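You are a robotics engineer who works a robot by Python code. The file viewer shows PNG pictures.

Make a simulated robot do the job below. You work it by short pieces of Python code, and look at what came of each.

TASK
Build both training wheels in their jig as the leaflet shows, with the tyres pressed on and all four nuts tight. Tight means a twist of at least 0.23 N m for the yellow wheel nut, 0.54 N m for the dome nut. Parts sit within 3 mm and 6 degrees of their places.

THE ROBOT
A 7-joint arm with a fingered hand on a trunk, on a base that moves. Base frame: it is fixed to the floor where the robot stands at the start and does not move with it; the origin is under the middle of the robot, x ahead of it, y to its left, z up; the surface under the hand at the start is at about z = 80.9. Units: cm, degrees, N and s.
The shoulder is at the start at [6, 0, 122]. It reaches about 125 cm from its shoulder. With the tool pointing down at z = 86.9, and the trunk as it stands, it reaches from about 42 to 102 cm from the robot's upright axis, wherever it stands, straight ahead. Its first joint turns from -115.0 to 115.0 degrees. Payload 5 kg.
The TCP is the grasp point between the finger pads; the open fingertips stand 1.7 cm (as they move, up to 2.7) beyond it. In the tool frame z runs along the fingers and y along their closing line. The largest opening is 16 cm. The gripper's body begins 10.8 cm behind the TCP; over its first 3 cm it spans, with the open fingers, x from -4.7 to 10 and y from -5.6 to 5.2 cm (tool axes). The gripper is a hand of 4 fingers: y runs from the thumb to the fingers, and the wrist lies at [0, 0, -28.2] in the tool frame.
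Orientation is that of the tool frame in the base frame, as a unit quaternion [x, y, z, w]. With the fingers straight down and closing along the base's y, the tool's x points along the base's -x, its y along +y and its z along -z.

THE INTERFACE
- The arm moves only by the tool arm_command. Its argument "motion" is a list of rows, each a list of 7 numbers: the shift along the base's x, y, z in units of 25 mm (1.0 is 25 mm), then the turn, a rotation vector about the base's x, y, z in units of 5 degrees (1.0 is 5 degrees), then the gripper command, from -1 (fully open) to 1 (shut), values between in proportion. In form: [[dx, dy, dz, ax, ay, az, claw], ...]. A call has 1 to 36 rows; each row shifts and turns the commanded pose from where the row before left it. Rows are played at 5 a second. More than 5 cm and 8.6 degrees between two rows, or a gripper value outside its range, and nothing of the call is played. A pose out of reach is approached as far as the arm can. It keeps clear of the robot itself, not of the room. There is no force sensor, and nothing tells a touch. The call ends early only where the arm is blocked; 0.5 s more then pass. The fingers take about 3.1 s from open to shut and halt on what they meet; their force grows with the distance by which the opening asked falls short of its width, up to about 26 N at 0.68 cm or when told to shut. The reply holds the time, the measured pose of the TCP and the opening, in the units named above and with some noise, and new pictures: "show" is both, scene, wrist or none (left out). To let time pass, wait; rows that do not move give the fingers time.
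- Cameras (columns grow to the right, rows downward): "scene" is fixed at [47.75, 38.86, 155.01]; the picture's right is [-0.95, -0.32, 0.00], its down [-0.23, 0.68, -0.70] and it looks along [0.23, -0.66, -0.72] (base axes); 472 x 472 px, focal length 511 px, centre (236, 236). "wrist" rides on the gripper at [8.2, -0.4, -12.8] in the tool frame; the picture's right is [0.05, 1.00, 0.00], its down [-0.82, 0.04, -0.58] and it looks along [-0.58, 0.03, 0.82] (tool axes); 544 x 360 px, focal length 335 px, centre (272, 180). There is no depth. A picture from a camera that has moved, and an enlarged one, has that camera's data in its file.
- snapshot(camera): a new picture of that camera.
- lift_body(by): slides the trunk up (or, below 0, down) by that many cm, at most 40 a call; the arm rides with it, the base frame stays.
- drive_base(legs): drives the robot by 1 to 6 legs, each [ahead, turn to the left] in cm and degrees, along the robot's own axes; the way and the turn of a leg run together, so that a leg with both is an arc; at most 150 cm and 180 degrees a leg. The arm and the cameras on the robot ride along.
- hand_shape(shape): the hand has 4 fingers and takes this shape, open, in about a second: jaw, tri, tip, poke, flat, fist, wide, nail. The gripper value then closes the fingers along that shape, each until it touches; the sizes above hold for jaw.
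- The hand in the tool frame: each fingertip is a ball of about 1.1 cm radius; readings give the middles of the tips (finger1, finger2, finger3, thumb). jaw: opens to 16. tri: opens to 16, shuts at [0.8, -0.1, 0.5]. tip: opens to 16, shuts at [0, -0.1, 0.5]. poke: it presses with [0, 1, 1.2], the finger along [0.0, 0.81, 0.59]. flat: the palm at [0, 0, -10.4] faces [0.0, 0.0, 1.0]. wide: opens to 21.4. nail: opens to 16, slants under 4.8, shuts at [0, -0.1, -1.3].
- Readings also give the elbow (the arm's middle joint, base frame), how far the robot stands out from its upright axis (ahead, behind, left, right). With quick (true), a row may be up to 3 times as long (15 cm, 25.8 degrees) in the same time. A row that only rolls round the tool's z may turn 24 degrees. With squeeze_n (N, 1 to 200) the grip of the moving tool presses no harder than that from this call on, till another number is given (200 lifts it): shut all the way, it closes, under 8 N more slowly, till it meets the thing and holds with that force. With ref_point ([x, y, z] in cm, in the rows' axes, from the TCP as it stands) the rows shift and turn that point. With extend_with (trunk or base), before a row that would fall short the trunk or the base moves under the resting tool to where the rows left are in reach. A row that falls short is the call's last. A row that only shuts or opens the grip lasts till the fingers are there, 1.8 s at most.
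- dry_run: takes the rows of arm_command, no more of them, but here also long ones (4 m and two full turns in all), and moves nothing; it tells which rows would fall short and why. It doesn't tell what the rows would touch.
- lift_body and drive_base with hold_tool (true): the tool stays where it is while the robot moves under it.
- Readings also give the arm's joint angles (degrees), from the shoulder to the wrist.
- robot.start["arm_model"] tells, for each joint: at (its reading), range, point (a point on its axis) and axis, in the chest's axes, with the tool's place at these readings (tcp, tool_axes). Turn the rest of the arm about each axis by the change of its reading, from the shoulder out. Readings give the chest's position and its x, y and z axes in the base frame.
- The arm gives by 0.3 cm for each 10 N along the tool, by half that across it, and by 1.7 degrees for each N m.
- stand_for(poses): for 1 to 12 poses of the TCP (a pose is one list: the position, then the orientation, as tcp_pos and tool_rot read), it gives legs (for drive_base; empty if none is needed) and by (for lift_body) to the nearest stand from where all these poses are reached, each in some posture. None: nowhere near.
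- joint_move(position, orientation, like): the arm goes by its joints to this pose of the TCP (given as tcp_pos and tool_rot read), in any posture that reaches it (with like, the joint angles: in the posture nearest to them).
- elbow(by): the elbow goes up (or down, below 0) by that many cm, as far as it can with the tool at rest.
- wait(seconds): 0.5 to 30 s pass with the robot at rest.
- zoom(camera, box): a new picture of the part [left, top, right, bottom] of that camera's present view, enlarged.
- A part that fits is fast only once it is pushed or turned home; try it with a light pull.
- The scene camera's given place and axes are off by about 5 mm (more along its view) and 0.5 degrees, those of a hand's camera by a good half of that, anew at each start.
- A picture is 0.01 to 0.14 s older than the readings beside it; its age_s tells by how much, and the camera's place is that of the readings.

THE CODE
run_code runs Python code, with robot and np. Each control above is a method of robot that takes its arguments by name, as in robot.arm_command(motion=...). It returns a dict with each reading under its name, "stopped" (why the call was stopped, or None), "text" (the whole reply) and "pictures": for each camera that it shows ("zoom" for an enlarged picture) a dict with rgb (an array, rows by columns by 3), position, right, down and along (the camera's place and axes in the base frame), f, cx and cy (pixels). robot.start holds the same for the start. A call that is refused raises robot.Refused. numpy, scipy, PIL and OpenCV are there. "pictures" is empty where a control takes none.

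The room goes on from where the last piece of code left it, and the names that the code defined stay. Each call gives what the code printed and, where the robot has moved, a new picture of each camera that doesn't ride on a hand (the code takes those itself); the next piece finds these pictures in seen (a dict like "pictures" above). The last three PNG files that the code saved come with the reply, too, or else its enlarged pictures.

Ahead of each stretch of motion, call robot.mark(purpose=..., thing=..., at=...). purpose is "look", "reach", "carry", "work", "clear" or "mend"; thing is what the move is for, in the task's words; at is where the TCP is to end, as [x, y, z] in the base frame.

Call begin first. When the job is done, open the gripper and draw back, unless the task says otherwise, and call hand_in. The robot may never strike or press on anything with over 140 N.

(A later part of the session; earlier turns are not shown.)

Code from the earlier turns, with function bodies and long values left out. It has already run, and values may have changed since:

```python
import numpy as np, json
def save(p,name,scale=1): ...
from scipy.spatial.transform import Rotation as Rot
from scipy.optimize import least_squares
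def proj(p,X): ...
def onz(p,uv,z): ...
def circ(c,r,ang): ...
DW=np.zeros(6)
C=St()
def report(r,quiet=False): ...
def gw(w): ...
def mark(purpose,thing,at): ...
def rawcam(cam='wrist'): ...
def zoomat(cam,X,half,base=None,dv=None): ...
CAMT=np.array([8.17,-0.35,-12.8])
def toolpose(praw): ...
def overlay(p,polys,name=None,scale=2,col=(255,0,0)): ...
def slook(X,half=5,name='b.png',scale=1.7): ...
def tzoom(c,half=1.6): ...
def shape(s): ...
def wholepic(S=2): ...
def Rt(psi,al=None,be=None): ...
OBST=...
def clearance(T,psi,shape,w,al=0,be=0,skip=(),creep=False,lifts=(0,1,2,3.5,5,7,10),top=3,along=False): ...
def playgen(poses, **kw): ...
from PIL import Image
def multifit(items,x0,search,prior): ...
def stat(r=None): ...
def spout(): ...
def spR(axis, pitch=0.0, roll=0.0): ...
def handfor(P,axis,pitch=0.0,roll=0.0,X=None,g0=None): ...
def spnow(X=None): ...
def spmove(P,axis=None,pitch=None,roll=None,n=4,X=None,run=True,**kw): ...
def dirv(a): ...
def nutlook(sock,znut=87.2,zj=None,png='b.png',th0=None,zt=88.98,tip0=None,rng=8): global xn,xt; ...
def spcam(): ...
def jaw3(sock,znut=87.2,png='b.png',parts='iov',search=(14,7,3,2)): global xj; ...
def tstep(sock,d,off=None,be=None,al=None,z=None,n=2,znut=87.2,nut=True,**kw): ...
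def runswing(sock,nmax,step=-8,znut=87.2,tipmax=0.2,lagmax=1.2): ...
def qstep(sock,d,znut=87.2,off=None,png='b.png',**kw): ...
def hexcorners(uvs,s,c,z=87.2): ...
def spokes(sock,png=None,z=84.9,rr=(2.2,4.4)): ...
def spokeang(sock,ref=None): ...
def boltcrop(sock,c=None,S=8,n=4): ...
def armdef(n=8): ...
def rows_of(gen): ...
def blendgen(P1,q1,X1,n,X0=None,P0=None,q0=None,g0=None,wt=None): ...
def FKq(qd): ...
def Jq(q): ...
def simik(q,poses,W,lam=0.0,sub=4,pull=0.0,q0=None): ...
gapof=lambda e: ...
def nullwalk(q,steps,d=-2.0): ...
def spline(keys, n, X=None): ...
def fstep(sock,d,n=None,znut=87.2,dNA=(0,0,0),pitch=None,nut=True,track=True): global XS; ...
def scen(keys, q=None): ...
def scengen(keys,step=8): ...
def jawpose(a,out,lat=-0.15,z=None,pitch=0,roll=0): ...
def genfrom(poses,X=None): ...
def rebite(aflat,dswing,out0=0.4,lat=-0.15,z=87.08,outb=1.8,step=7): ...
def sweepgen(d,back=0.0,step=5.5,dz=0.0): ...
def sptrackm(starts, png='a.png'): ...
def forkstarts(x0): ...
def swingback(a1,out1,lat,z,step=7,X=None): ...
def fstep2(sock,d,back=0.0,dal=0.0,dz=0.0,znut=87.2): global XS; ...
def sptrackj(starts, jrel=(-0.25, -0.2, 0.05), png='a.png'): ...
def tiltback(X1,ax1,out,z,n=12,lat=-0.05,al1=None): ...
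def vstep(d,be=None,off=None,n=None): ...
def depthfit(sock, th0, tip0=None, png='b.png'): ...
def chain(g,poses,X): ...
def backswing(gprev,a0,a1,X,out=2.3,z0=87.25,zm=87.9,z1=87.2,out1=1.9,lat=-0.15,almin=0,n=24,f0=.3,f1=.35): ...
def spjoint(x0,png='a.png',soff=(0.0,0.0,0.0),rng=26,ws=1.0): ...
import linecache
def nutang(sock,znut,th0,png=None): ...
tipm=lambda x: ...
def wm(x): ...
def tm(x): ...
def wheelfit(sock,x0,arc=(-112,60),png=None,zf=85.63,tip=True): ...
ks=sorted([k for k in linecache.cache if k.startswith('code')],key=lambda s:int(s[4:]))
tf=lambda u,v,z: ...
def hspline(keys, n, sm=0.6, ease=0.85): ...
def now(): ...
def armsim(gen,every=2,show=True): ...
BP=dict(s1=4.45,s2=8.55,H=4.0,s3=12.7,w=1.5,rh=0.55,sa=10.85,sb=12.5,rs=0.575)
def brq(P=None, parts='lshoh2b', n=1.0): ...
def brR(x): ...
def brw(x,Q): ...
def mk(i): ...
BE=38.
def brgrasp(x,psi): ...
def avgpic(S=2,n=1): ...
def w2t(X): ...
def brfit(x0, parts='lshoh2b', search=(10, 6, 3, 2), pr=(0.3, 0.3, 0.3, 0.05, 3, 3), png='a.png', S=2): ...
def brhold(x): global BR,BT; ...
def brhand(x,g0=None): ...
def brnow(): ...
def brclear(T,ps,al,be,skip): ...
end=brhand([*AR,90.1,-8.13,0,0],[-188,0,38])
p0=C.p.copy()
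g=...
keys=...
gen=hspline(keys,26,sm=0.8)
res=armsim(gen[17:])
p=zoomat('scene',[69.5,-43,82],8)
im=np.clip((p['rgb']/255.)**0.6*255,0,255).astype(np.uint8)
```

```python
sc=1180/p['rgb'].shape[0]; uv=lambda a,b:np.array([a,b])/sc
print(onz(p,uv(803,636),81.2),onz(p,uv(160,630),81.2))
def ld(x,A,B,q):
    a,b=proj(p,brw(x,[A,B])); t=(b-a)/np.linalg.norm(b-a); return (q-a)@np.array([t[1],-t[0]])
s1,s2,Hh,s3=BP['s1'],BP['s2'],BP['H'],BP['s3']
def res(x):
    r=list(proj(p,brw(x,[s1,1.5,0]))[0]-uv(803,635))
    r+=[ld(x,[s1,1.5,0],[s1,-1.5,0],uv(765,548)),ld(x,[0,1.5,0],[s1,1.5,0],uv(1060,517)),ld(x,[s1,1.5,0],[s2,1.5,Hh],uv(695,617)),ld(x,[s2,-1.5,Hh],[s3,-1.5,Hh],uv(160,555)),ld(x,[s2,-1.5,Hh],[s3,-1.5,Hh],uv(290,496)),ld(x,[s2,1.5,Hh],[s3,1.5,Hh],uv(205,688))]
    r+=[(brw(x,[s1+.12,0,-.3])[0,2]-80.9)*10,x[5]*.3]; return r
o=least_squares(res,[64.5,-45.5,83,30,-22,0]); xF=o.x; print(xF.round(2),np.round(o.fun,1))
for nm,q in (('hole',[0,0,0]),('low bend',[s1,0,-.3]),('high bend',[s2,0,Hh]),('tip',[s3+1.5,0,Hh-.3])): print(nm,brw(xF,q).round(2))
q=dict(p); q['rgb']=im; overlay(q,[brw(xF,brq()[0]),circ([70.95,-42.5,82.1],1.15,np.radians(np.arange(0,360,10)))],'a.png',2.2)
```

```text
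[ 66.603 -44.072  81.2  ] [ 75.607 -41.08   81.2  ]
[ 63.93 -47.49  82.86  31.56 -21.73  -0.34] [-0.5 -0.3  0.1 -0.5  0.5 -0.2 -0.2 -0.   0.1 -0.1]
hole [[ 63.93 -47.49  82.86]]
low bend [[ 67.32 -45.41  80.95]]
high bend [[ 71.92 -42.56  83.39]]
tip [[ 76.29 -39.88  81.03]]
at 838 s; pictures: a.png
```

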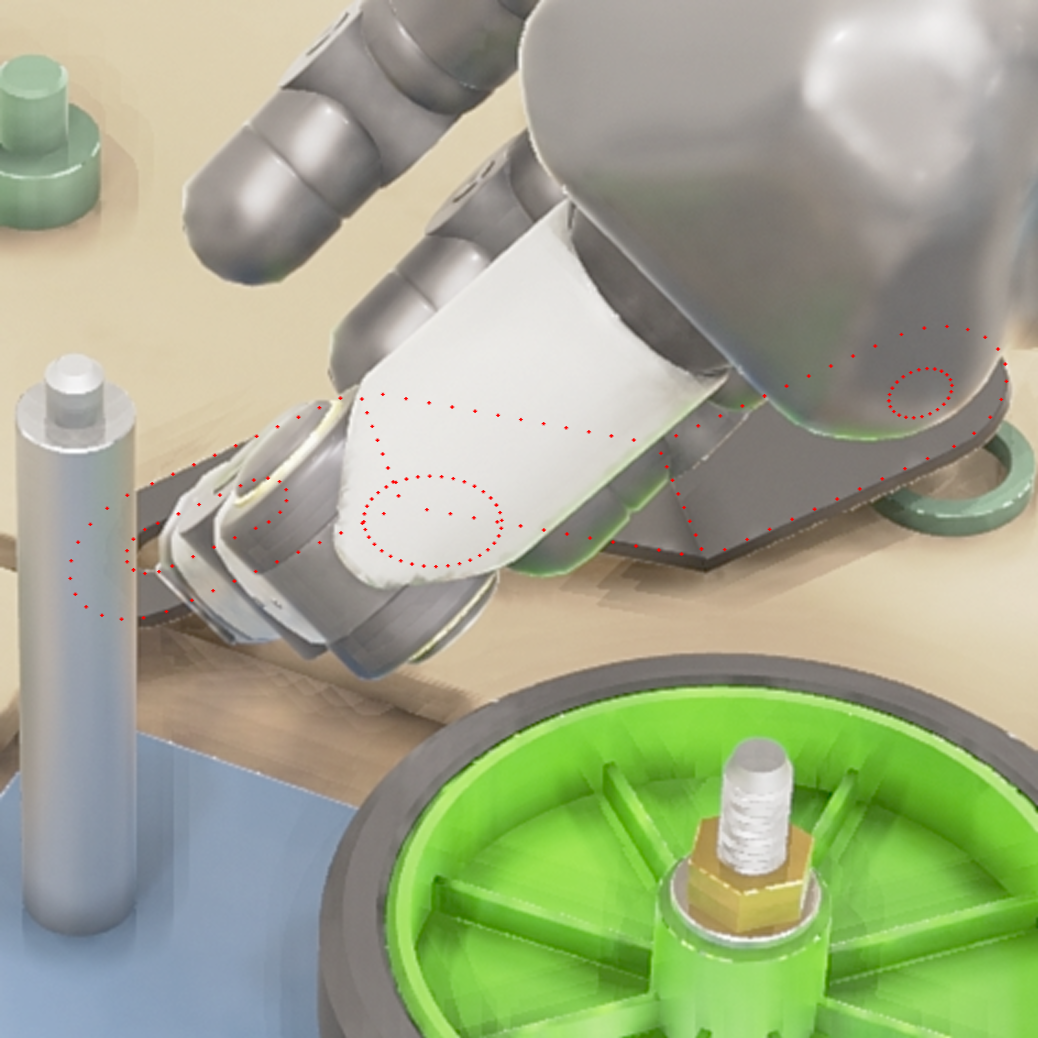

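```python
SL=np.degrees(np.arctan2(BP['H'],BP['s2']-BP['s1']))
def brnail(x,s=6.1,dz=0.0,flip=False):
    # TCP with the nail tips just under the slope's underside; tool x up the slope
    top=np.array([s,0,(s-BP['s1'])*np.tan(np.radians(SL))]); nrm=np.array([np.sin(np.radians(SL)),0,-np.cos(np.radians(SL))])
    return brw(x,top+nrm*(0.3+dz))[0], x[3]-180, 0.0, SL+x[4]
for s_ in (5.7,6.1,6.5):
    for dps in (-8,0,8):
        for db in (0,-8):
            T,ps,al,be=brnail(xF,s_,0.35); print(s_,dps,db,T.round(2),round(ps+dps),round(be+db),clearance(T,ps+dps,'nail',4.0,al,be+db,skip=('yL','yR','brR'),lifts=(0,1,2,4),top=3))
```

```text
5.7 -8 0 [ 69.04 -44.35  81.31] -156 22 [(-0.58, 'supR', 'idle'), (-0.35, 'mat', 'idle'), (-0.19, 'wheelR', 'thumb')]
5.7 -8 -8 [ 69.04 -44.35  81.31] -156 14 [(-1.12, 'supR', 'idle'), (-0.17, 'wheelR', 'thumb'), (0.05, 'mat', 'idle')]
5.7 0 0 [ 69.04 -44.35  81.31] -148 22 [(-1.43, 'supR', 'idle'), (-0.48, 'mat', 'idle'), (0.35, 'wheelR', 'thumb')]
5.7 0 -8 [ 69.04 -44.35  81.31] -148 14 [(-1.22, 'supR', 'idle'), (-0.02, 'mat', 'idle'), (0.18, 'wheelR', 'thumb')]
5.7 8 0 [ 69.04 -44.35  81.31] -140 22 [(-1.14, 'supR', 'idle'), (-0.83, 'wall', 'wrist'), (-0.48, 'mat', 'idle')]
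5.7 8 -8 [ 69.04 -44.35  81.31] -140 14 [(-0.65, 'supR', 'idle'), (-0.02, 'mat', 'idle'), (0.75, 'wheelR', 'thumb')]
6.1 -8 0 [ 69.48 -44.08  81.52] -156 22 [(-1.09, 'supR', 'idle'), (-0.26, 'mat', 'idle'), (-0.23, 'wheelR', 'thumb')]
6.1 -8 -8 [ 69.48 -44.08  81.52] -156 14 [(-1.58, 'supR', 'idle'), (-0.13, 'wheelR', 'thumb'), (0.19, 'mat', 'idle')]
6.1 0 0 [ 69.48 -44.08  81.52] -148 22 [(-1.68, 'supR', 'idle'), (-0.27, 'mat', 'idle'), (0.23, 'wheelR', 'thumb')]
6.1 0 -8 [ 69.48 -44.08  81.52] -148 14 [(-1.01, 'supR', 'idle'), (0.14, 'wheelR', 'thumb'), (0.19, 'mat', 'idle')]
6.1 8 0 [ 69.48 -44.08  81.52] -140 22 [(-0.76, 'supR', 'idle'), (-0.5, 'wall', 'wrist'), (-0.27, 'mat', 'idle')]
6.1 8 -8 [ 69.48 -44.08  81.52] -140 14 [(-0.16, 'supR', 'idle'), (0.19, 'mat', 'idle'), (0.63, 'wheelR', 'thumb')]
6.5 -8 0 [ 69.92 -43.81  81.73] -156 22 [(-1.57, 'supR', 'idle'), (-0.2, 'wheelR', 'thumb'), (-0.06, 'mat', 'idle')]
6.5 -8 -8 [ 69.92 -43.81  81.73] -156 14 [(-1.7, 'supR', 'idle'), (-0.13, 'wheelR', 'thumb'), (0.4, 'mat', 'idle')]
6.5 0 0 [ 69.92 -43.81  81.73] -148 22 [(-1.47, 'supR', 'idle'), (-0.06, 'mat', 'idle'), (0.18, 'wheelR', 'thumb')]
6.5 0 -8 [ 69.92 -43.81  81.73] -148 14 [(-0.71, 'supR', 'idle'), (0.08, 'wheelR', 'thumb'), (0.4, 'mat', 'idle')]
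6.5 8 0 [ 69.92 -43.81  81.73] -140 22 [(-0.49, 'supR', 'idle'), (-0.17, 'wall', 'wrist'), (-0.06, 'mat', 'idle')]
6.5 8 -8 [ 69.92 -43.81  81.73] -140 14 [(0.36, 'supR', 'idle'), (0.4, 'mat', 'idle'), (0.51, 'wheelR', 'thumb')]
at 838 s; pictures: none, as the robot has not moved
```

```python
pw=wholepic(3); ft=np.array(C.last['fingertips']); print(ft,CAMT,DW)
def ballsil(c,r,a0,a1,n=30):
    d=c-CAMT; L=np.linalg.norm(d); d=d/L; e1=np.cross(d,[1,0,0]); e1/=np.linalg.norm(e1); e1*=np.sign(e1[1]); e2=np.cross(d,e1); e2*=np.sign(e2[0]); rr=r*np.sqrt(1-r*r/L/L); cc=c-d*r*r/L
    an=np.radians(np.linspace(a0,a1,n)); f=lambda a:cc+rr*(np.cos(a)[:,None]*e1+np.sin(a)[:,None]*e2); return f(an),f(an+.01)
arcs_=[(100,250),(100,250),(100,250),(-60,80)]; fits=[]
for c,a in zip(ft,arcs_):
    x0=np.r_[c,1.1]; m=lambda x,a=a:ballsil(x[:3],x[3],*a); d=(c-CAMT)/np.linalg.norm(c-CAMT)
    x,rms=multifit([(pw,m)],x0,(14,8,4,2),lambda x:np.r_[(x[:3]-c)@d*100,(x-x0)*.1]); fits.append(m(x)[0]); print(c,'->',x.round(3),(x[:3]-c).round(2),round(rms,2))
im=overlay(pw,fits,None,1); Image.fromarray(im[150:800,450:1250]).resize((1200,975),Image.LANCZOS).save('a.png')
```

```text
[[ 3.01  2.31  0.65]
 [ 0.06  2.37  0.6 ]
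 [-2.97  2.22  0.59]
 [ 0.06 -2.56  0.42]] [  8.17  -0.35 -12.8 ] [0.002 0.041 0.119 0.01  0.111 0.174]
[3.01 2.31 0.65] -> [2.969 2.265 0.643 1.022] [-0.04 -0.05 -0.01] 0.21
[0.06 2.37 0.6 ] -> [-0.052  2.325  0.541  1.093] [-0.11 -0.04 -0.06] 0.29
[-2.97  2.22  0.59] -> [-3.051  2.281  0.511  1.072] [-0.08  0.06 -0.08] 0.29
[ 0.06 -2.56  0.42] -> [-0.067 -2.495  0.353  1.271] [-0.13  0.06 -0.07] 0.27
at 838 s; pictures: a.png
```

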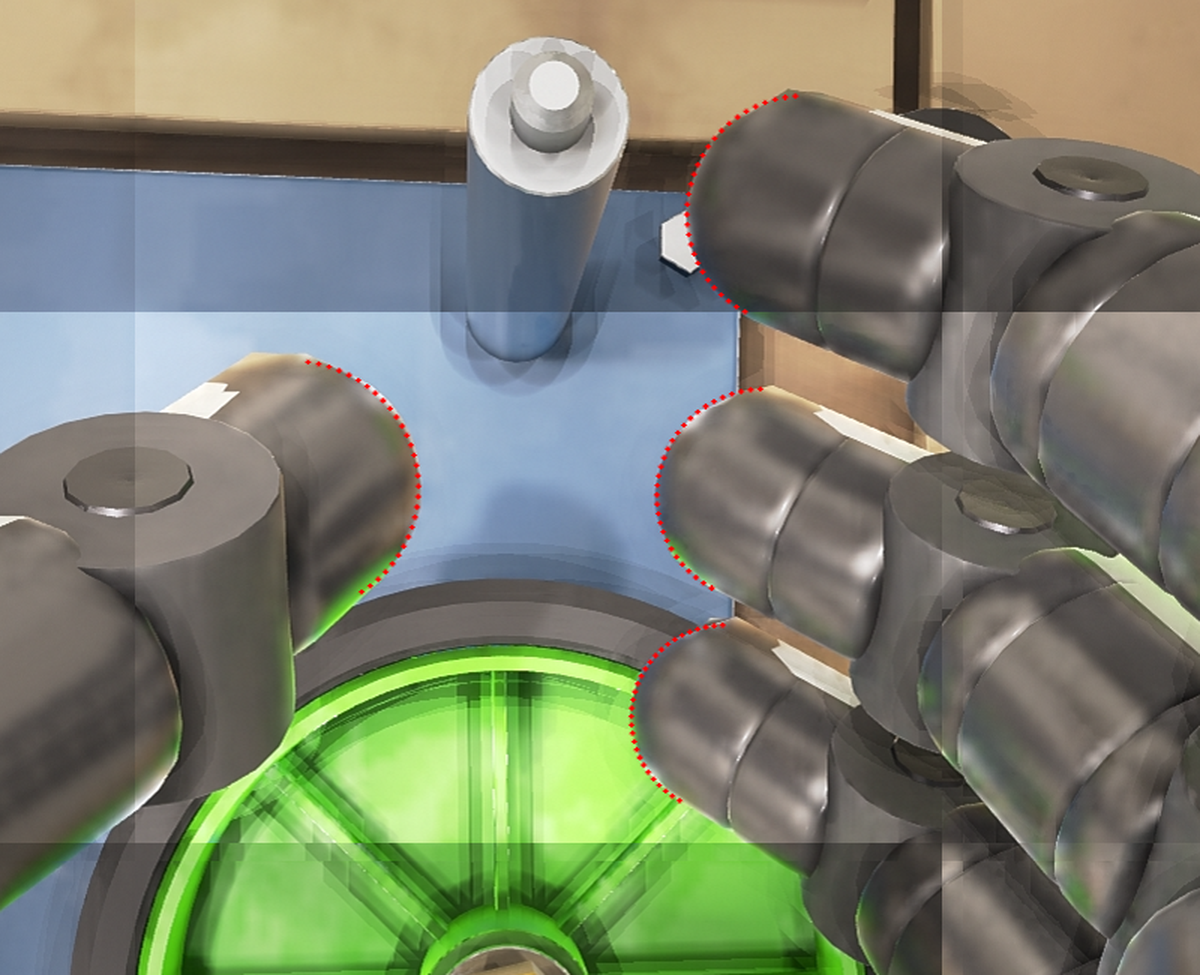

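```python
out=[]
for s_ in (6.0,6.3):
    T,ps,al,be=brnail(xF,s_,0.35)
    for dps in (4,8,12,16):
        for b_ in (0,6,10,14,18):
            for a_ in (0,3):
                c=clearance(T,ps+dps,'nail',3.8,a_,b_,skip=('yL','yR','brR'),lifts=(0,1,2,4),top=4); out.append((c[0][0],s_,dps,b_,a_,c))
out.sort(key=lambda o:-o[0])
for o in out[:14]: print(o)
print(clearance(T,ps+10,'nail',3.8,0,10,skip=('yL','yR','brR'),creep=True,top=5))
for k in ('supR',):
    gx,gy=np.meshgrid(np.arange(66,73,.05),np.arange(-57,-50,.05)); d=OBST[k](np.c_[gx.ravel(),gy.ravel(),np.full(gx.size,84.)]); print((d<0).sum()*.0025,np.sqrt((d<0).sum()*.0025/np.pi),OBST[k](np.array([[69.318,-53.472,90.]])))
```

```text
(0.75, 6.3, 16, 6, 0, [(0.75, 'mat', 'idle'), (0.89, 'wheelR', 'thumb'), (1.36, 'supR', 'thumb'), (3.82, 'plate', 'thumb')])
(0.65, 6.0, 16, 0, 0, [(0.65, 'wheelR', 'thumb'), (0.91, 'mat', 'idle'), (1.53, 'supR', 'thumb'), (2.96, 'posts', 'cam')])
(0.62, 6.3, 16, 0, 0, [(0.62, 'wheelR', 'thumb'), (1.07, 'mat', 'idle'), (1.29, 'supR', 'thumb'), (2.96, 'posts', 'cam')])
(0.61, 6.3, 12, 6, 0, [(0.61, 'wheelR', 'thumb'), (0.75, 'mat', 'idle'), (1.25, 'supR', 'thumb'), (3.54, 'plate', 'thumb')])
(0.59, 6.0, 12, 6, 0, [(0.59, 'mat', 'idle'), (0.66, 'wheelR', 'thumb'), (1.16, 'supR', 'idle'), (3.59, 'wall', 'idle')])
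(0.59, 6.0, 16, 6, 0, [(0.59, 'mat', 'idle'), (0.96, 'wheelR', 'thumb'), (1.62, 'supR', 'thumb'), (3.95, 'plate', 'thumb')])
(0.53, 6.3, 12, 10, 0, [(0.53, 'mat', 'idle'), (0.76, 'wheelR', 'thumb'), (1.14, 'supR', 'idle'), (3.64, 'plate', 'thumb')])
(0.53, 6.3, 16, 10, 0, [(0.53, 'mat', 'idle'), (1.07, 'wheelR', 'thumb'), (1.41, 'supR', 'thumb'), (3.92, 'plate', 'thumb')])
(0.5, 6.3, 8, 10, 0, [(0.5, 'wheelR', 'thumb'), (0.53, 'mat', 'idle'), (0.54, 'supR', 'idle'), (3.27, 'wall', 'idle')])
(0.42, 6.0, 8, 6, 0, [(0.42, 'wheelR', 'thumb'), (0.59, 'mat', 'idle'), (0.59, 'supR', 'idle'), (3.07, 'wall', 'idle')])
(0.42, 6.0, 12, 0, 0, [(0.42, 'wheelR', 'thumb'), (0.91, 'mat', 'idle'), (1.4, 'supR', 'thumb'), (3.38, 'posts', 'cam')])
(0.42, 6.3, 4, 0, 3, [(0.42, 'mat', 'idle'), (0.45, 'wheelR', 'thumb'), (0.94, 'supR', 'thumb'), (2.9, 'wall', 'idle')])
(0.42, 6.3, 8, 0, 3, [(0.42, 'mat', 'idle'), (0.56, 'wheelR', 'thumb'), (1.06, 'supR', 'thumb'), (3.38, 'wall', 'idle')])
(0.42, 6.3, 12, 0, 3, [(0.42, 'mat', 'idle'), (0.72, 'wheelR', 'thumb'), (1.17, 'supR', 'thumb'), (3.62, 'plate', 'thumb')])
[(0.53, 'mat', 'idle'), (0.62, 'wheelR', 'thumb'), (0.74, 'supR', 'creep'), (3.5, 'plate', 'thumb'), (3.52, 'wall', 'idle')]
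2.2800000000000002 0.8519075891779829 [3.3]
at 838 s; pictures: none, as the robot has not moved
```

```python
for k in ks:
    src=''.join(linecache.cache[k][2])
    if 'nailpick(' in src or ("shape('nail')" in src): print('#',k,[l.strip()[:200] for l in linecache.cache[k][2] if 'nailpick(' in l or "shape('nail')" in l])
for l in C.log:
    if l[1][2]<82.6 and l[0]<480: print(l[0],l[1].round(2),round(l[2],1),'g',round(l[3],3),'w',l[6],np.round(np.array(l[4])-l[1],2))
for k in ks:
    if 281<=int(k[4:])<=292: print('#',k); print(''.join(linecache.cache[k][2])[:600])
```

```text
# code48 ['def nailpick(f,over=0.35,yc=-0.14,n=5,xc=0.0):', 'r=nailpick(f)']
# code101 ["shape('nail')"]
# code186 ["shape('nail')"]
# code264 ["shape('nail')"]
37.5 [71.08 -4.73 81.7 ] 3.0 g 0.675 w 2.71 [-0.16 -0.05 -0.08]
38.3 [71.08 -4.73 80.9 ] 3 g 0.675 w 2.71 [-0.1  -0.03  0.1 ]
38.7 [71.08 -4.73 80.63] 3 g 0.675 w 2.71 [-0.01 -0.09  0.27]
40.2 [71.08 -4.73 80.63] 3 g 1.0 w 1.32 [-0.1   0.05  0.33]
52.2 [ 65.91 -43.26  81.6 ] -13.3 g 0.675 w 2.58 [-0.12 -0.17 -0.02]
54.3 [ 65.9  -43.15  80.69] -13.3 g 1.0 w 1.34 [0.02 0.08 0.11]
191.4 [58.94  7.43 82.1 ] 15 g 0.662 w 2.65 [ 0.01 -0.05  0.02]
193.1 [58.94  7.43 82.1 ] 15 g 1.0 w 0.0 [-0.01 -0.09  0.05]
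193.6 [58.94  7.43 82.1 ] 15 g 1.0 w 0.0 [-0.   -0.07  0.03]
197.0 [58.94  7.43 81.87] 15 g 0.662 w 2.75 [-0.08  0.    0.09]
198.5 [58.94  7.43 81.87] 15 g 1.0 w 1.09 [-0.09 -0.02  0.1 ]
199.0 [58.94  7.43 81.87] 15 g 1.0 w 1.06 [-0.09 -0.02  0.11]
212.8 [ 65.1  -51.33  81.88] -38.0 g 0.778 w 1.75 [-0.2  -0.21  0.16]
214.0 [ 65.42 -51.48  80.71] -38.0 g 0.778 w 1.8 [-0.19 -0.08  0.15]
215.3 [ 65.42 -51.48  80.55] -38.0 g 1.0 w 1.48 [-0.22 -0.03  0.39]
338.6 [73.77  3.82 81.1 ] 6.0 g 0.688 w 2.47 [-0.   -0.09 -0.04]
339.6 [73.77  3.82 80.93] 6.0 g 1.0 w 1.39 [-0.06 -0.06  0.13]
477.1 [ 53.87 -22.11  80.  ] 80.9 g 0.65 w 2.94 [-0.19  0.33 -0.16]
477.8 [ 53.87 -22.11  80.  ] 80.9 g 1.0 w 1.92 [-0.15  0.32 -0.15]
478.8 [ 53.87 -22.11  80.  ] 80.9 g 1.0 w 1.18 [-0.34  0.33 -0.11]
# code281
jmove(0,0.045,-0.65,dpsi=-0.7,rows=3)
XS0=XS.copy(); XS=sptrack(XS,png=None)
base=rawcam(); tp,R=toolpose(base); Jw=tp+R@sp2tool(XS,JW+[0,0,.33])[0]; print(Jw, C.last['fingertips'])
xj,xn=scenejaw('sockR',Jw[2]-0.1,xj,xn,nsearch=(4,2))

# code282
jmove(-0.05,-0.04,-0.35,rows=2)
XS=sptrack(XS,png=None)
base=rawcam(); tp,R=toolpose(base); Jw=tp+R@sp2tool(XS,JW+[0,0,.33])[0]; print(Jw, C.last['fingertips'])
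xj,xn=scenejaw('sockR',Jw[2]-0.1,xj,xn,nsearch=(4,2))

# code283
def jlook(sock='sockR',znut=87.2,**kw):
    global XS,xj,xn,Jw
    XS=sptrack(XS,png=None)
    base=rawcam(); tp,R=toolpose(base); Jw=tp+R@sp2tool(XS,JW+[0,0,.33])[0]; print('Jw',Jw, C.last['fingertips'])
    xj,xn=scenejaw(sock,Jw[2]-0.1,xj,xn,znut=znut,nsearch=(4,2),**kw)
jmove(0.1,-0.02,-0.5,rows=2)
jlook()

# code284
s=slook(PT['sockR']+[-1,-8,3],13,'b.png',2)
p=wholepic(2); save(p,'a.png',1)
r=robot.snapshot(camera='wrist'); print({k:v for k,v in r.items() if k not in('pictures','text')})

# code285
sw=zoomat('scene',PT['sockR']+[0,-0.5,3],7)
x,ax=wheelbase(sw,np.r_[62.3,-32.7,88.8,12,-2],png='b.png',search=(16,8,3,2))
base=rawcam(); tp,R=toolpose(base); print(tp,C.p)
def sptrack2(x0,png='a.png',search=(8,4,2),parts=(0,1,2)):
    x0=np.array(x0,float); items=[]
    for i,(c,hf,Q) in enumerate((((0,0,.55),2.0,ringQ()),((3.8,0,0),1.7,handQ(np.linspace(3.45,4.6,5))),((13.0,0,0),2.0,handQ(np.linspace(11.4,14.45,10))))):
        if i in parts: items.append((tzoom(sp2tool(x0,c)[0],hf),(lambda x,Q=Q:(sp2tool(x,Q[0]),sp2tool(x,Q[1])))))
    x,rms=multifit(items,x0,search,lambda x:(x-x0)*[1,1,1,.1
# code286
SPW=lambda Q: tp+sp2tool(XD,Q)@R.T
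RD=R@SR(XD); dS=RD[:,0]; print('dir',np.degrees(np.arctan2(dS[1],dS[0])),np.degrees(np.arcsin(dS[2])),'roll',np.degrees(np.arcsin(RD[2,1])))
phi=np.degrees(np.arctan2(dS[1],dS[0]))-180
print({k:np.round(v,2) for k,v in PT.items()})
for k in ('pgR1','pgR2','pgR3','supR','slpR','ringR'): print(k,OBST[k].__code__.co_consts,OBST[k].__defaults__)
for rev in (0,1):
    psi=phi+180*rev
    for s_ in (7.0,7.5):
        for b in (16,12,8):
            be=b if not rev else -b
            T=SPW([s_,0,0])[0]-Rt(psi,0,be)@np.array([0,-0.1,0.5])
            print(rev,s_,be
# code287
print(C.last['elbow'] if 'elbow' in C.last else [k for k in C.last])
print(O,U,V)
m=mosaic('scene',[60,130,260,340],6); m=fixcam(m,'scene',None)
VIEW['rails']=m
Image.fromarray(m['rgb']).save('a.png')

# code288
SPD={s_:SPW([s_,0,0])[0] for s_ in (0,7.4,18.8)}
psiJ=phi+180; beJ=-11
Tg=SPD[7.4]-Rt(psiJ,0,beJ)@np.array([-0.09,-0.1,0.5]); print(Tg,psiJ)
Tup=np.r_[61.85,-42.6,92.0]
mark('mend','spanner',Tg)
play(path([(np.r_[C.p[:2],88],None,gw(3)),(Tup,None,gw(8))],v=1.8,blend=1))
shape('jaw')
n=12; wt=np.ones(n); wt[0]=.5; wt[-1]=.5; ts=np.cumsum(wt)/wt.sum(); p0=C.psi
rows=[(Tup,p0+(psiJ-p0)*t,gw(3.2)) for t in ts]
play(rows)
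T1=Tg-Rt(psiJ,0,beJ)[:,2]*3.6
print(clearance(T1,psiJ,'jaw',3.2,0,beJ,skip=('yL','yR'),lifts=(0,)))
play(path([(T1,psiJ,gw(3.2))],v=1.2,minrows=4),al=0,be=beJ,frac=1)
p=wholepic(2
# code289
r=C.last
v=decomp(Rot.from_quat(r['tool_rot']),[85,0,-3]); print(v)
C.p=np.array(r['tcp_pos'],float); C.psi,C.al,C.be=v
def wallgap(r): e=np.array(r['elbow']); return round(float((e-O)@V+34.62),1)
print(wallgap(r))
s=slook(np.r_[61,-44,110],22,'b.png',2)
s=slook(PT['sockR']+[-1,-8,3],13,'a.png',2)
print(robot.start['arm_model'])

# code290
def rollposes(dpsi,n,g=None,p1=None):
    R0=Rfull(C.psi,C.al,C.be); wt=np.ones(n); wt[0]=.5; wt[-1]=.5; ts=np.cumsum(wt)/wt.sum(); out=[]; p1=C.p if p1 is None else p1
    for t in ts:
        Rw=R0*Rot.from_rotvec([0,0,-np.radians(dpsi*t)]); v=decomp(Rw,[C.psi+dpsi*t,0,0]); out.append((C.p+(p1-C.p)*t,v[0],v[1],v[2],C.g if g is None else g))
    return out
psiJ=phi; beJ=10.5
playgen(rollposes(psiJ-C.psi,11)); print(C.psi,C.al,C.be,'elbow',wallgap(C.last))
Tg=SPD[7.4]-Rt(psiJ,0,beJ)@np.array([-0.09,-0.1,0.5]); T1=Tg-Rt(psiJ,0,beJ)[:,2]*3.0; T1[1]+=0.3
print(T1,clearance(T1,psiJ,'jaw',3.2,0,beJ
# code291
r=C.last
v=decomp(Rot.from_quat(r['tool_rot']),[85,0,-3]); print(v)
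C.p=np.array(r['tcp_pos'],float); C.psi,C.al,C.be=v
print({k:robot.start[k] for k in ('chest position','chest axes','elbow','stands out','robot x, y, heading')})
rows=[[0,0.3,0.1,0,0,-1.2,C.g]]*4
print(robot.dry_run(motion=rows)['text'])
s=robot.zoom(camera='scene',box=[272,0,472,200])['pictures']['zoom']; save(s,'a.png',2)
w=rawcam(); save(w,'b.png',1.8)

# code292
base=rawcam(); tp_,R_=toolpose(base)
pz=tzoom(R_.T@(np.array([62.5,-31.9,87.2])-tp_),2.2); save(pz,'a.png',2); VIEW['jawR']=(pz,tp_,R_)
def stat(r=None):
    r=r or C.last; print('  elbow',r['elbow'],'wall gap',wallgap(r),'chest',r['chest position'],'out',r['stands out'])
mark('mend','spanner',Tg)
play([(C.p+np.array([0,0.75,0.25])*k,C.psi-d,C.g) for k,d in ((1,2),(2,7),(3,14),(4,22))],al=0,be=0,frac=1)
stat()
at 838 s; pictures: none, as the robot has not moved
```

```python
def nailpose(x,s=6.15,dz=0.25,dps=0.0,dbe=0.0,g0=None):
    T,ps,al,be=brnail(x,s,dz); Rs=brR(x)@Rot.from_rotvec(np.radians([0,-SL,0])).as_matrix()@np.diag([1,-1,-1.])
    Rw=Rs@Rot.from_rotvec(np.radians([0,0,-dps])).as_matrix()@Rot.from_rotvec(np.radians([0,dbe,0])).as_matrix()
    q=least_squares(lambda q:Rot.from_matrix(Rt(*q)@Rw.T).as_rotvec(),g0 or [ps+dps,0,be+dbe]).x; return T-Rw@np.array([0,-.1,0]),q[0],q[1],q[2]
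for dps,dbe in ((8,-10),(10,-10),(12,-10),(10,-14),(8,-14),(6,-14)):
    T,ps,al,be=nailpose(xF,6.2,.25,dps,dbe); print(dps,dbe,T.round(2),round(ps,1),round(al,1),round(be,1),clearance(T,ps,'nail',3.9,al,be,skip=('yL','yR','brR'),lifts=(0,1,2,4),top=4))
T,ps,al,be=nailpose(xF,6.2,.25,10,-12); g=gw(4.0)
keys=[now(),(np.array([68.5,-37.5,94]),-172,0,27,gw(7)),(T+[0,0,9],ps-4,al,be+2,g),(T+[0,0,4.5],ps,al,be,g)]
gen=hspline(keys,16,sm=1.0); res=armsim(gen+[(T,ps,al,be,g)])
for (T_,ps_,al_,be_,g_),(q,e) in list(zip(gen,res))[1::2]: print(T_.round(1),round(ps_),round(be_),q.round(0),gapof(e),clearance(T_,ps_,'nail',8*(1-g_),al_,be_,skip=('yL','yR','brR'),lifts=(0,),top=2))
print(clearance(C.p,C.psi,'nail',16,C.al,C.be,skip=('yL','yR','brR'),lifts=(0,)))
```

```text
8 -10 [ 69.62 -44.11  81.67] -140.5 -3.3 11.9 [(0.24, 'wheelR', 'thumb'), (0.3, 'supR', 'idle'), (1.19, 'mat', 'idle'), (3.06, 'wall', 'idle')]
10 -10 [ 69.62 -44.1   81.67] -138.6 -4.1 11.8 [(0.29, 'wheelR', 'thumb'), (0.58, 'supR', 'idle'), (1.35, 'mat', 'idle'), (3.31, 'wall', 'idle')]
12 -10 [ 69.62 -44.1   81.67] -136.7 -4.8 11.6 [(0.36, 'wheelR', 'thumb'), (0.86, 'supR', 'idle'), (1.52, 'mat', 'idle'), (3.42, 'plate', 'thumb')]
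10 -14 [ 69.62 -44.1   81.67] -138.8 -4.1 7.8 [(0.13, 'wheelR', 'thumb'), (1.05, 'supR', 'idle'), (1.58, 'mat', 'idle'), (3.24, 'plate', 'thumb')]
8 -14 [ 69.62 -44.11  81.67] -140.7 -3.3 7.9 [(0.11, 'wheelR', 'thumb'), (0.77, 'supR', 'idle'), (1.41, 'mat', 'idle'), (3.12, 'wall', 'idle')]
6 -14 [ 69.62 -44.11  81.67] -142.6 -2.6 8.0 [(0.11, 'wheelR', 'thumb'), (0.5, 'supR', 'idle'), (1.24, 'mat', 'idle'), (2.88, 'wall', 'idle')]
  max step 4.5 cm 6.4 deg | min gap 13.7 min elbow z 140 end j [ 61.  65.  36.  87. -42.  35.  38.] min|j6| 1
[ 69.  -33.1  92.8] -186 36 [ 53.  43.  23. 119. -17. -11.  73.] 24.9 [(4.15, 'posts', 'thumb'), (5.67, 'wheelR', 'thumb')]
[ 68.8 -35.1  93.4] -179 32 [ 61.  45.  30. 114. -23.   1.  70.] 20.8 [(4.38, 'posts', 'thumb'), (5.72, 'wheelR', 'thumb')]
[ 68.6 -37.8  93.7] -170 26 [ 67.  49.  38. 107. -28.  15.  62.] 16.8 [(5.05, 'posts', 'thumb'), (5.78, 'wheelR', 'thumb')]
[ 69.  -40.4  92.6] -159 20 [ 67.  53.  40.  99. -31.  27.  53.] 15.0 [(4.96, 'wall', 'idle'), (5.16, 'wheelR', 'thumb')]
[ 69.4 -42.9  91.2] -148 15 [ 66.  57.  40.  93. -35.  36.  44.] 14.4 [(3.39, 'wall', 'idle'), (5.66, 'supR', 'idle')]
[ 69.6 -44.1  89.3] -142 11 [ 64.  59.  40.  89. -38.  38.  39.] 14.2 [(2.99, 'wall', 'idle'), (4.63, 'wheelR', 'thumb')]
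[ 69.6 -44.1  87.2] -140 10 [ 63.  61.  39.  89. -40.  38.  38.] 14.1 [(2.89, 'wheelR', 'thumb'), (3.21, 'wall', 'idle')]
[ 69.6 -44.1  86.2] -139 10 [ 63.  61.  38.  88. -40.  38.  38.] 14.1 [(2.18, 'wheelR', 'thumb'), (3.34, 'wall', 'idle')]
[(5.36, 'posts', 'thumb'), (6.23, 'wheelL', 'thumb'), (7.72, 'wheelR', 'idle')]
at 838 s; pictures: none, as the robot has not moved
```

```python
T,ps,al,be=nailpose(xF,6.2,.25,11,-10); al+=2; g=gw(3.9)
mark('mend','black bracket',T); shape('nail')
keys=[now(),(np.array([68.5,-37.5,94]),-172,0,27,gw(8)),(T+[0,0,9],ps-4,al,be+2,g),(T+[0,0,4.2],ps,al,be,g)]
gen=hspline(keys,18,sm=1.0); r=playgen(gen[:8]); stat(); res=armsim(gen[8:])
if min(gapof(e) for q,e in res)>12.5:
    r=playgen(gen[8:]); stat(); print(r['fingertips'])
    x=brfit(xF,png='a.png',pr=(.3,.3,.3,.05,.05,1),search=(16,10,6,3,2))
```

```text
t=841.3 cmd=[ 68.809 -39.309  93.084] psi=-163.7 err=[ 0.031 -0.131  0.026] dpsi=0.00 tilt=[  5.76 -21.97] w=7.49 j=[68.9, 52.7, 41.4, 102.1, -31.4, 23.2, 57.2] 
  elbow [23.73, -37.71, 149.6] wall gap 14.7 chest [-0.05, -0.02, 121.9] out [75.7, 31.0, 35.0, 54.1]
  max step 1.3 cm 5.8 deg | min gap 12.3 min elbow z 141 end j [ 65.  64.  42.  87. -41.  41.  35.] min|j6| 28
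at 841 s; pictures: scene
```

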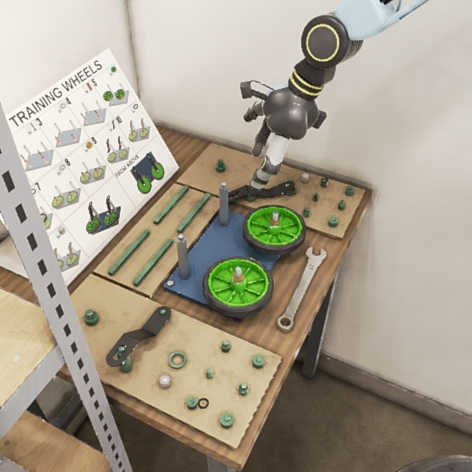

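```python
r=robot.elbow(by=3.5); report(r); stat(); res=armsim(gen[8:])
if min(gapof(e) for q,e in res)>13:
    r=playgen(gen[8:]); stat(); print(r['fingertips'])
    x=brfit(xF,png='a.png',pr=(.3,.3,.3,.05,.05,1),search=(16,10,6,3,2))
```

```text
t=842.9 cmd=[ 68.809 -39.309  93.084] psi=-163.7 err=[ 0.031 -0.151  0.036] dpsi=-0.11 tilt=[  5.75 -22.08] w=6.9 j=[59.6, 47.7, 27.7, 102.1, -1.8, 20.4, 32.9] 
  elbow [27.84, -33.1, 153.14] wall gap 19.9 chest [-0.04, -0.01, 121.85] out [75.8, 31.0, 35.0, 54.3]
  max step 1.3 cm 5.8 deg | min gap 18.6 min elbow z 145 end j [ 55.  58.  24.  87. -15.  35.  18.] min|j6| 25
t=845.5 cmd=[ 69.624 -44.103  85.87 ] psi=-137.6 err=[ 0.046 -0.187  0.13 ] dpsi=-0.17 tilt=[ 5.81 -9.98] w=3.97 j=[54.7, 57.9, 24.2, 86.8, -16.3, 35.2, 19.0] 
  elbow [33.27, -34.92, 145.14] wall gap 18.9 chest [-0.04, -0.03, 121.94] out [81.6, 31.0, 35.0, 57.2]
[[3.03, 12.45, -1.52], [-0.09, 3.06, -1.19], [-3.0, 12.0, -1.13], [-0.04, -3.35, -1.44]]
  bracket [ 63.735 -47.4    82.746  31.613 -22.544  -0.697] rms 0.3 cam-cmd [-0.01 -0.01  0.23]
at 846 s; pictures: scene, a.png
```

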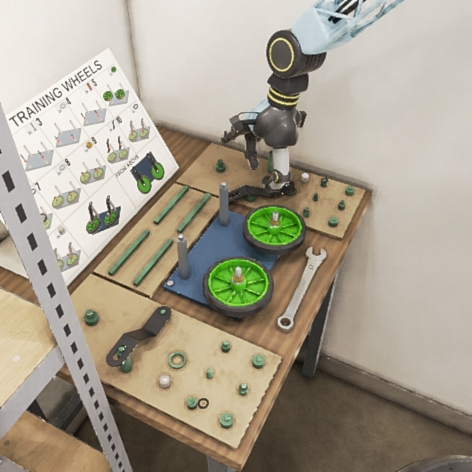

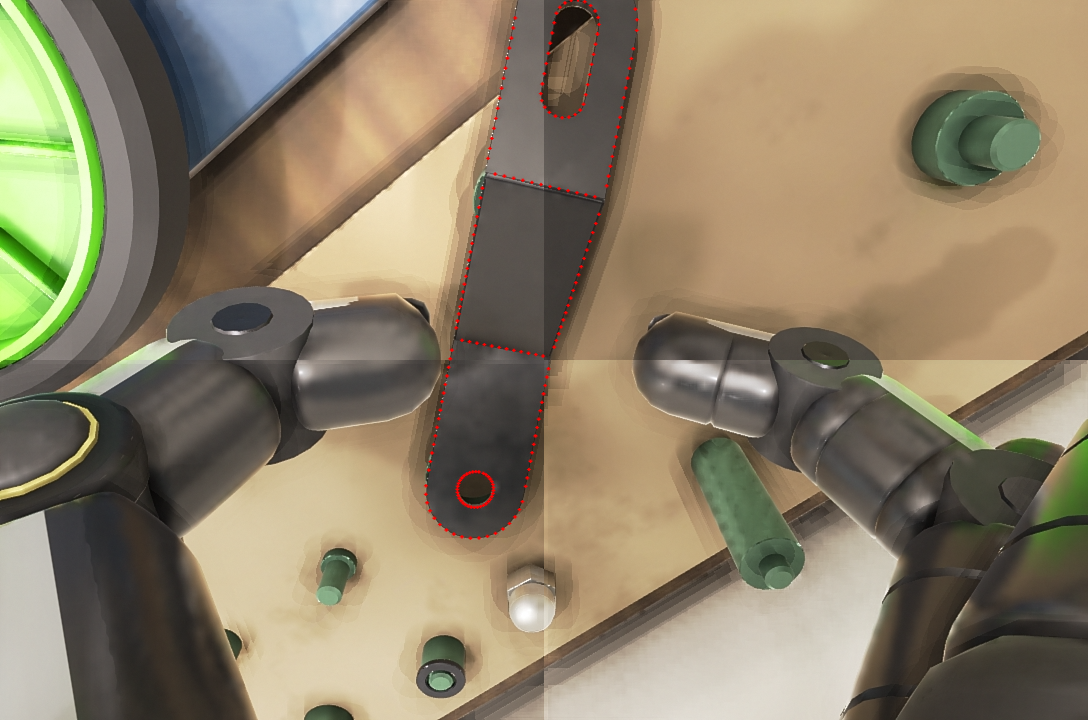

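```python
xFc=x.copy(); T,ps,al,be=nailpose(xFc,6.2,.25,11,-10); al+=2; print(T,ps,al,be,clearance(T+[0,-.1,.15],ps,'nail',3.8,al,be,skip=('yL','yR','brR'),lifts=(0,1,2),top=4))
gen=hspline([now(),(T+[0,0,1.8],ps,al,be,C.g),(T,ps,al,be,C.g)],6); r=playgen(gen); print(r['fingertips'])
x=brfit(xFc,png='a.png',pr=(.3,.3,.3,.05,.3,1),parts='lh2obs',search=(8,5,3,2))
def intool(x,Q):
    tp,Rm=toolpose(rawcam()); return (brw(x,Q)-C.p)@Rm
def edgez(x):
    out=[]
    for sg in (1,-1):
        P=intool(x,[[BP['s1']+.21,sg*1.5,-.216],[BP['s2']+.21,sg*1.5,BP['H']-.216]]); t=-P[0,0]/(P[1,0]-P[0,0]); out.append(np.r_[(P[0]+(P[1]-P[0])*t)[1:],BP['s1']+t*(BP['s2']-BP['s1'])])
    print('  lower corners at x=0 (y,z,s): thumb side',out[0].round(2),'finger side',out[1].round(2)); return out
e=edgez(x)
```

```text
[ 69.406 -44.006  81.463] -137.40888874135567 -2.6394609767974178 10.826712220174077 [(0.49, 'wheelR', 'thumb'), (0.6, 'supR', 'idle'), (1.04, 'mat', 'idle'), (3.44, 'wall', 'idle')]
t=847.8 cmd=[ 69.406 -44.006  81.463] psi=-137.4 err=[ 0.024 -0.124  0.097] dpsi=0.33 tilt=[ 5.35 -9.55] w=3.97 j=[53.4, 61.2, 22.4, 86.1, -17.0, 32.3, 18.8] 
[[3.03, 12.45, -1.52], [-0.09, 3.06, -1.19], [-2.97, 12.53, -1.5], [-0.04, -3.35, -1.44]]
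  bracket [ 63.757 -47.401  82.787  31.806 -22.229  -0.158] rms 0.3 cam-cmd [0.11 0.03 0.2 ]
  lower corners at x=0 (y,z,s): thumb side [-1.62 -0.27  5.99] finger side [ 1.43 -0.36  6.42]
at 848 s; pictures: scene, a.png
```

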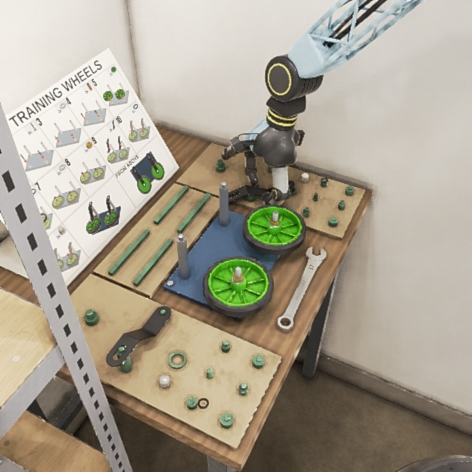

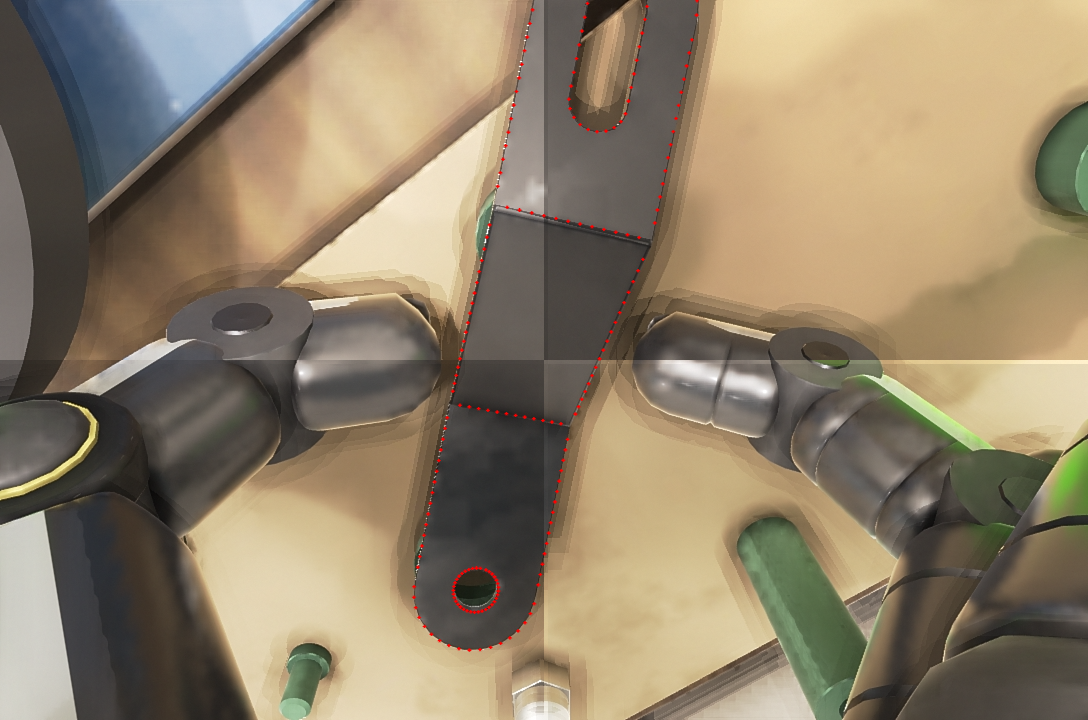

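```python
r=playgen([(C.p.copy(),C.psi,C.al,C.be,1.0)],squeeze_n=6); print(r['fingertips'])
p1=wholepic(2)
r=playgen([(C.p+[0,0,dz],C.psi,C.al,C.be,1.0) for dz in (0.25,0.7,1.2,1.5)]); print(r['fingertips'])
p2=wholepic(2); Image.fromarray(np.hstack([p1['rgb'][:,250:850],p2['rgb'][:,250:850]])).save('a.png')
```

```text
t=849.3 cmd=[ 69.406 -44.006  81.463] psi=-137.4 err=[-0.066 -0.274  0.187] dpsi=0.07 tilt=[ 5.32 -9.56] w=2.33 j=[53.4, 61.1, 22.4, 86.2, -17.0, 32.1, 18.9] 
[[3.05, 11.48, -0.74], [0.03, 2.03, -1.25], [-3.03, 11.4, -0.59], [-0.03, -2.58, -1.35]]
t=850.5 cmd=[ 69.406 -44.006  82.963] psi=-137.4 err=[-0.036 -0.104  0.097] dpsi=0.33 tilt=[ 5.35 -9.55] w=2.05 j=[53.6, 59.9, 22.7, 86.5, -16.6, 33.1, 18.7] 
[[3.09, 9.49, 0.49], [-0.04, 2.03, -1.21], [-3.03, 9.98, 0.3], [-0.11, -2.52, -1.37]]
at 851 s; pictures: scene, a.png
```

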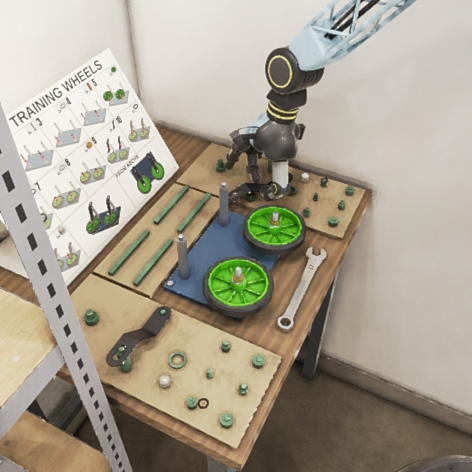

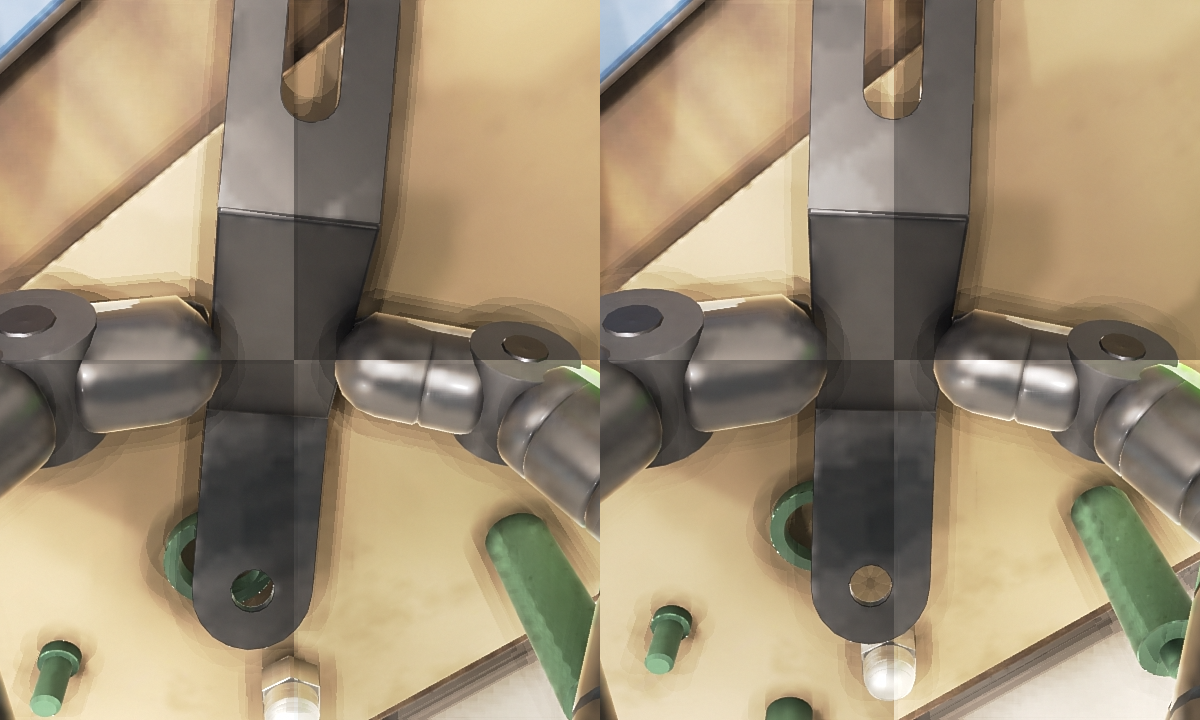

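```python
def brtool(pw,x0,parts='lh2obs',search=(14,8,4,2),png=None,pr=(.3,.3,.3,.02,.02,.3)):
    # bracket pose in a level frame tied to the commanded hand
    A,B=brq(parts=parts,n=1.2); Rc=Rt(C.psi); m=lambda x:((brw(x,A)-C.p)@Rc,(brw(x,B)-C.p)@Rc); x0=np.array(x0,float)
    x,rms=multifit([(pw,m)],x0,search,lambda x:(x-x0)*np.array(pr))
    global BT,BR
    BT=Rc.T@(x[:3]-C.p); BR=Rc.T@brR(x); out=[]
    for sg in (1,-1):
        P=np.array([[BP['s1']+.21,sg*1.5,-.216],[BP['s2']+.21,sg*1.5,BP['H']-.216]])@BR.T+BT; t=-P[0,0]/(P[1,0]-P[0,0]); out.append(np.r_[(P[0]+(P[1]-P[0])*t)[1:],BP['s1']+t*(BP['s2']-BP['s1'])].round(2))
    print('  bracket',x.round(2),'rms',round(rms,2),'BT',BT.round(2),'corners',out)
    if png: overlay(pw,[m(x)[0]],png,1)
    return x
c=brw(x,[6.2,0,1.6])[0]+[0,0,1.5]; x0=np.r_[0,0,0,41,-22,0]; x0[:3]=c-brw(x0,[6.2,0,1.6])[0]
x2=brtool(p2,x0,search=(20,12,6,3,2))
pz=tzoom([0,0,-0.4],2.2); save(pz,'b.png',2)
x3=brtool(wholepic(2),x2,search=(6,3,2),png='a.png'); r=robot.snapshot(camera='wrist'); print(r['t'],r['width'],r['fingertips'])
```

```text
bracket [ 64.43 -48.25  84.05  41.9  -22.26  -1.16] rms 0.32 BT [-6.21 -0.17 -2.31] corners [array([-1.69, -0.12,  6.21]), array([ 1.3 , -0.04,  6.22])]
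  bracket [ 64.43 -48.25  84.05  41.85 -22.19  -1.29] rms 0.31 BT [-6.21 -0.17 -2.31] corners [array([-1.69, -0.12,  6.2 ]), array([ 1.31, -0.05,  6.21])]
Traceback (most recent call last):
  File "code490", line 15, in <module>
    x3=brtool(wholepic(2),x2,search=(6,3,2),png='a.png'); r=robot.snapshot(camera='wrist'); print(r['t'],r['width'],r['fingertips'])
                                                                                                  ~^^^^^
KeyError: 't'
at 851 s; pictures: b.png, a.png
```

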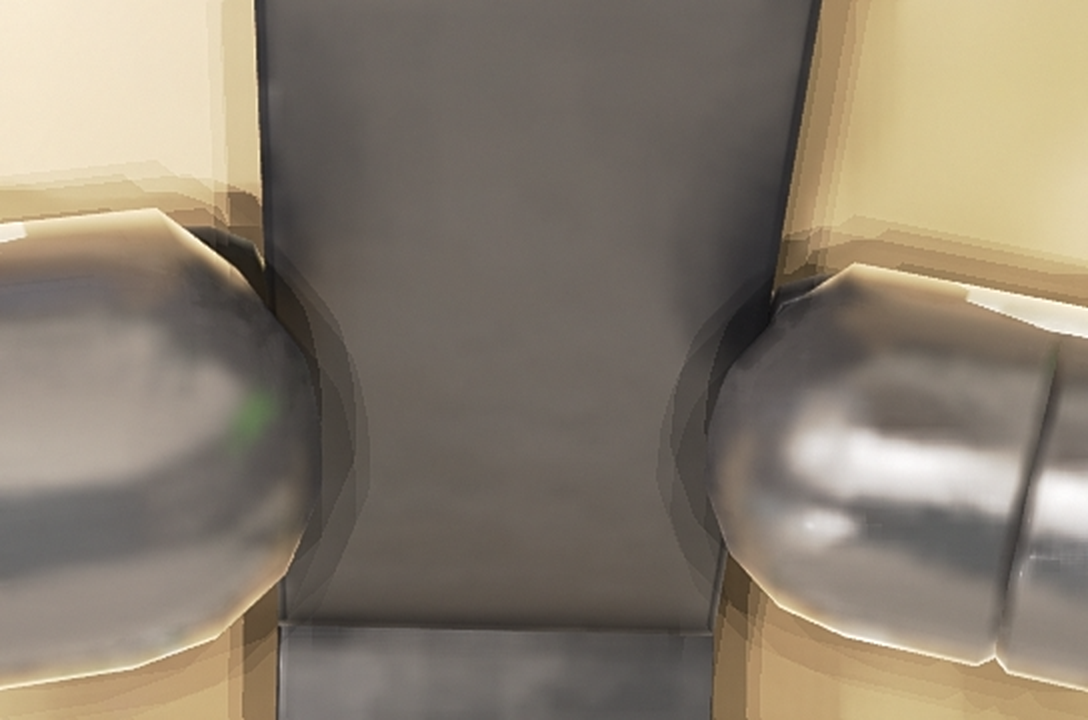

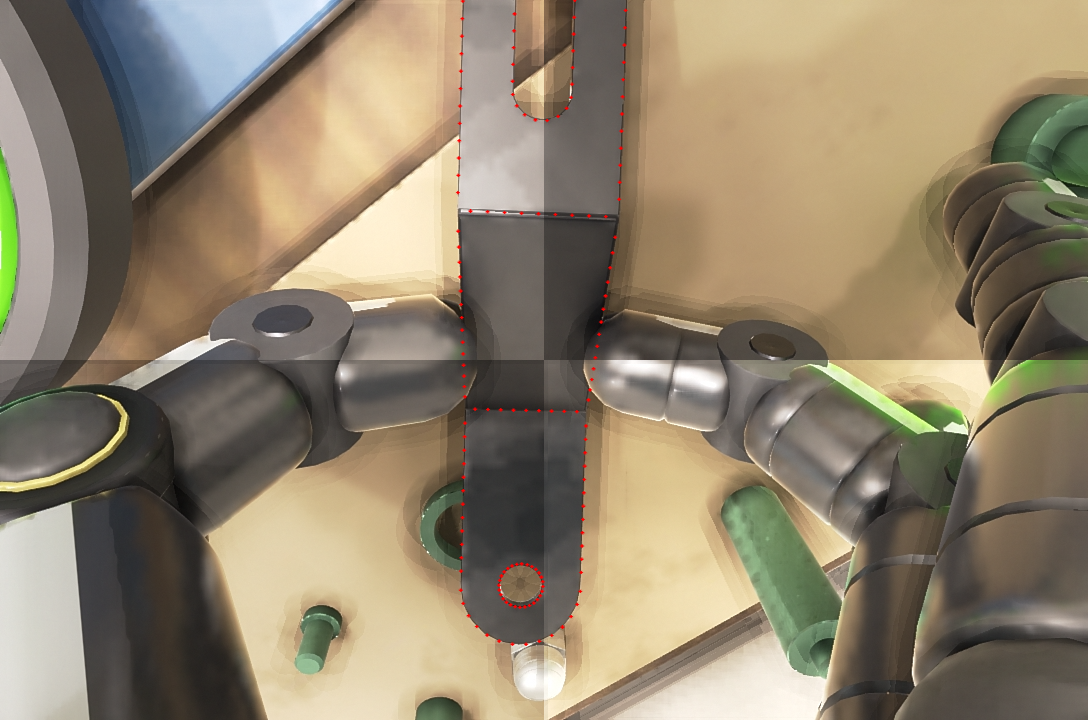

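```python
r=robot.wait(seconds=2.0); report(r); print(r['fingertips'])
x4=brtool(wholepic(2),x3,search=(6,3,2),png=None); pz2=tzoom([0,0,-0.4],2.2); save(pz2,'b.png',2)
```

```text
t=852.5 cmd=[ 69.406 -44.006  82.963] psi=-137.4 err=[-0.036 -0.114  0.077] dpsi=0.33 tilt=[ 5.35 -9.55] w=2.05 j=[53.6, 59.9, 22.7, 86.5, -16.6, 33.2, 18.7] 
[[3.09, 9.49, 0.49], [-0.04, 2.03, -1.21], [-3.03, 9.98, 0.3], [-0.11, -2.52, -1.37]]
  bracket [ 64.44 -48.25  84.05  42.04 -22.    -0.82] rms 0.34 BT [-6.21 -0.16 -2.31] corners [array([-1.69, -0.15,  6.19]), array([ 1.3 , -0.06,  6.21])]
at 853 s; pictures: scene, b.png
```

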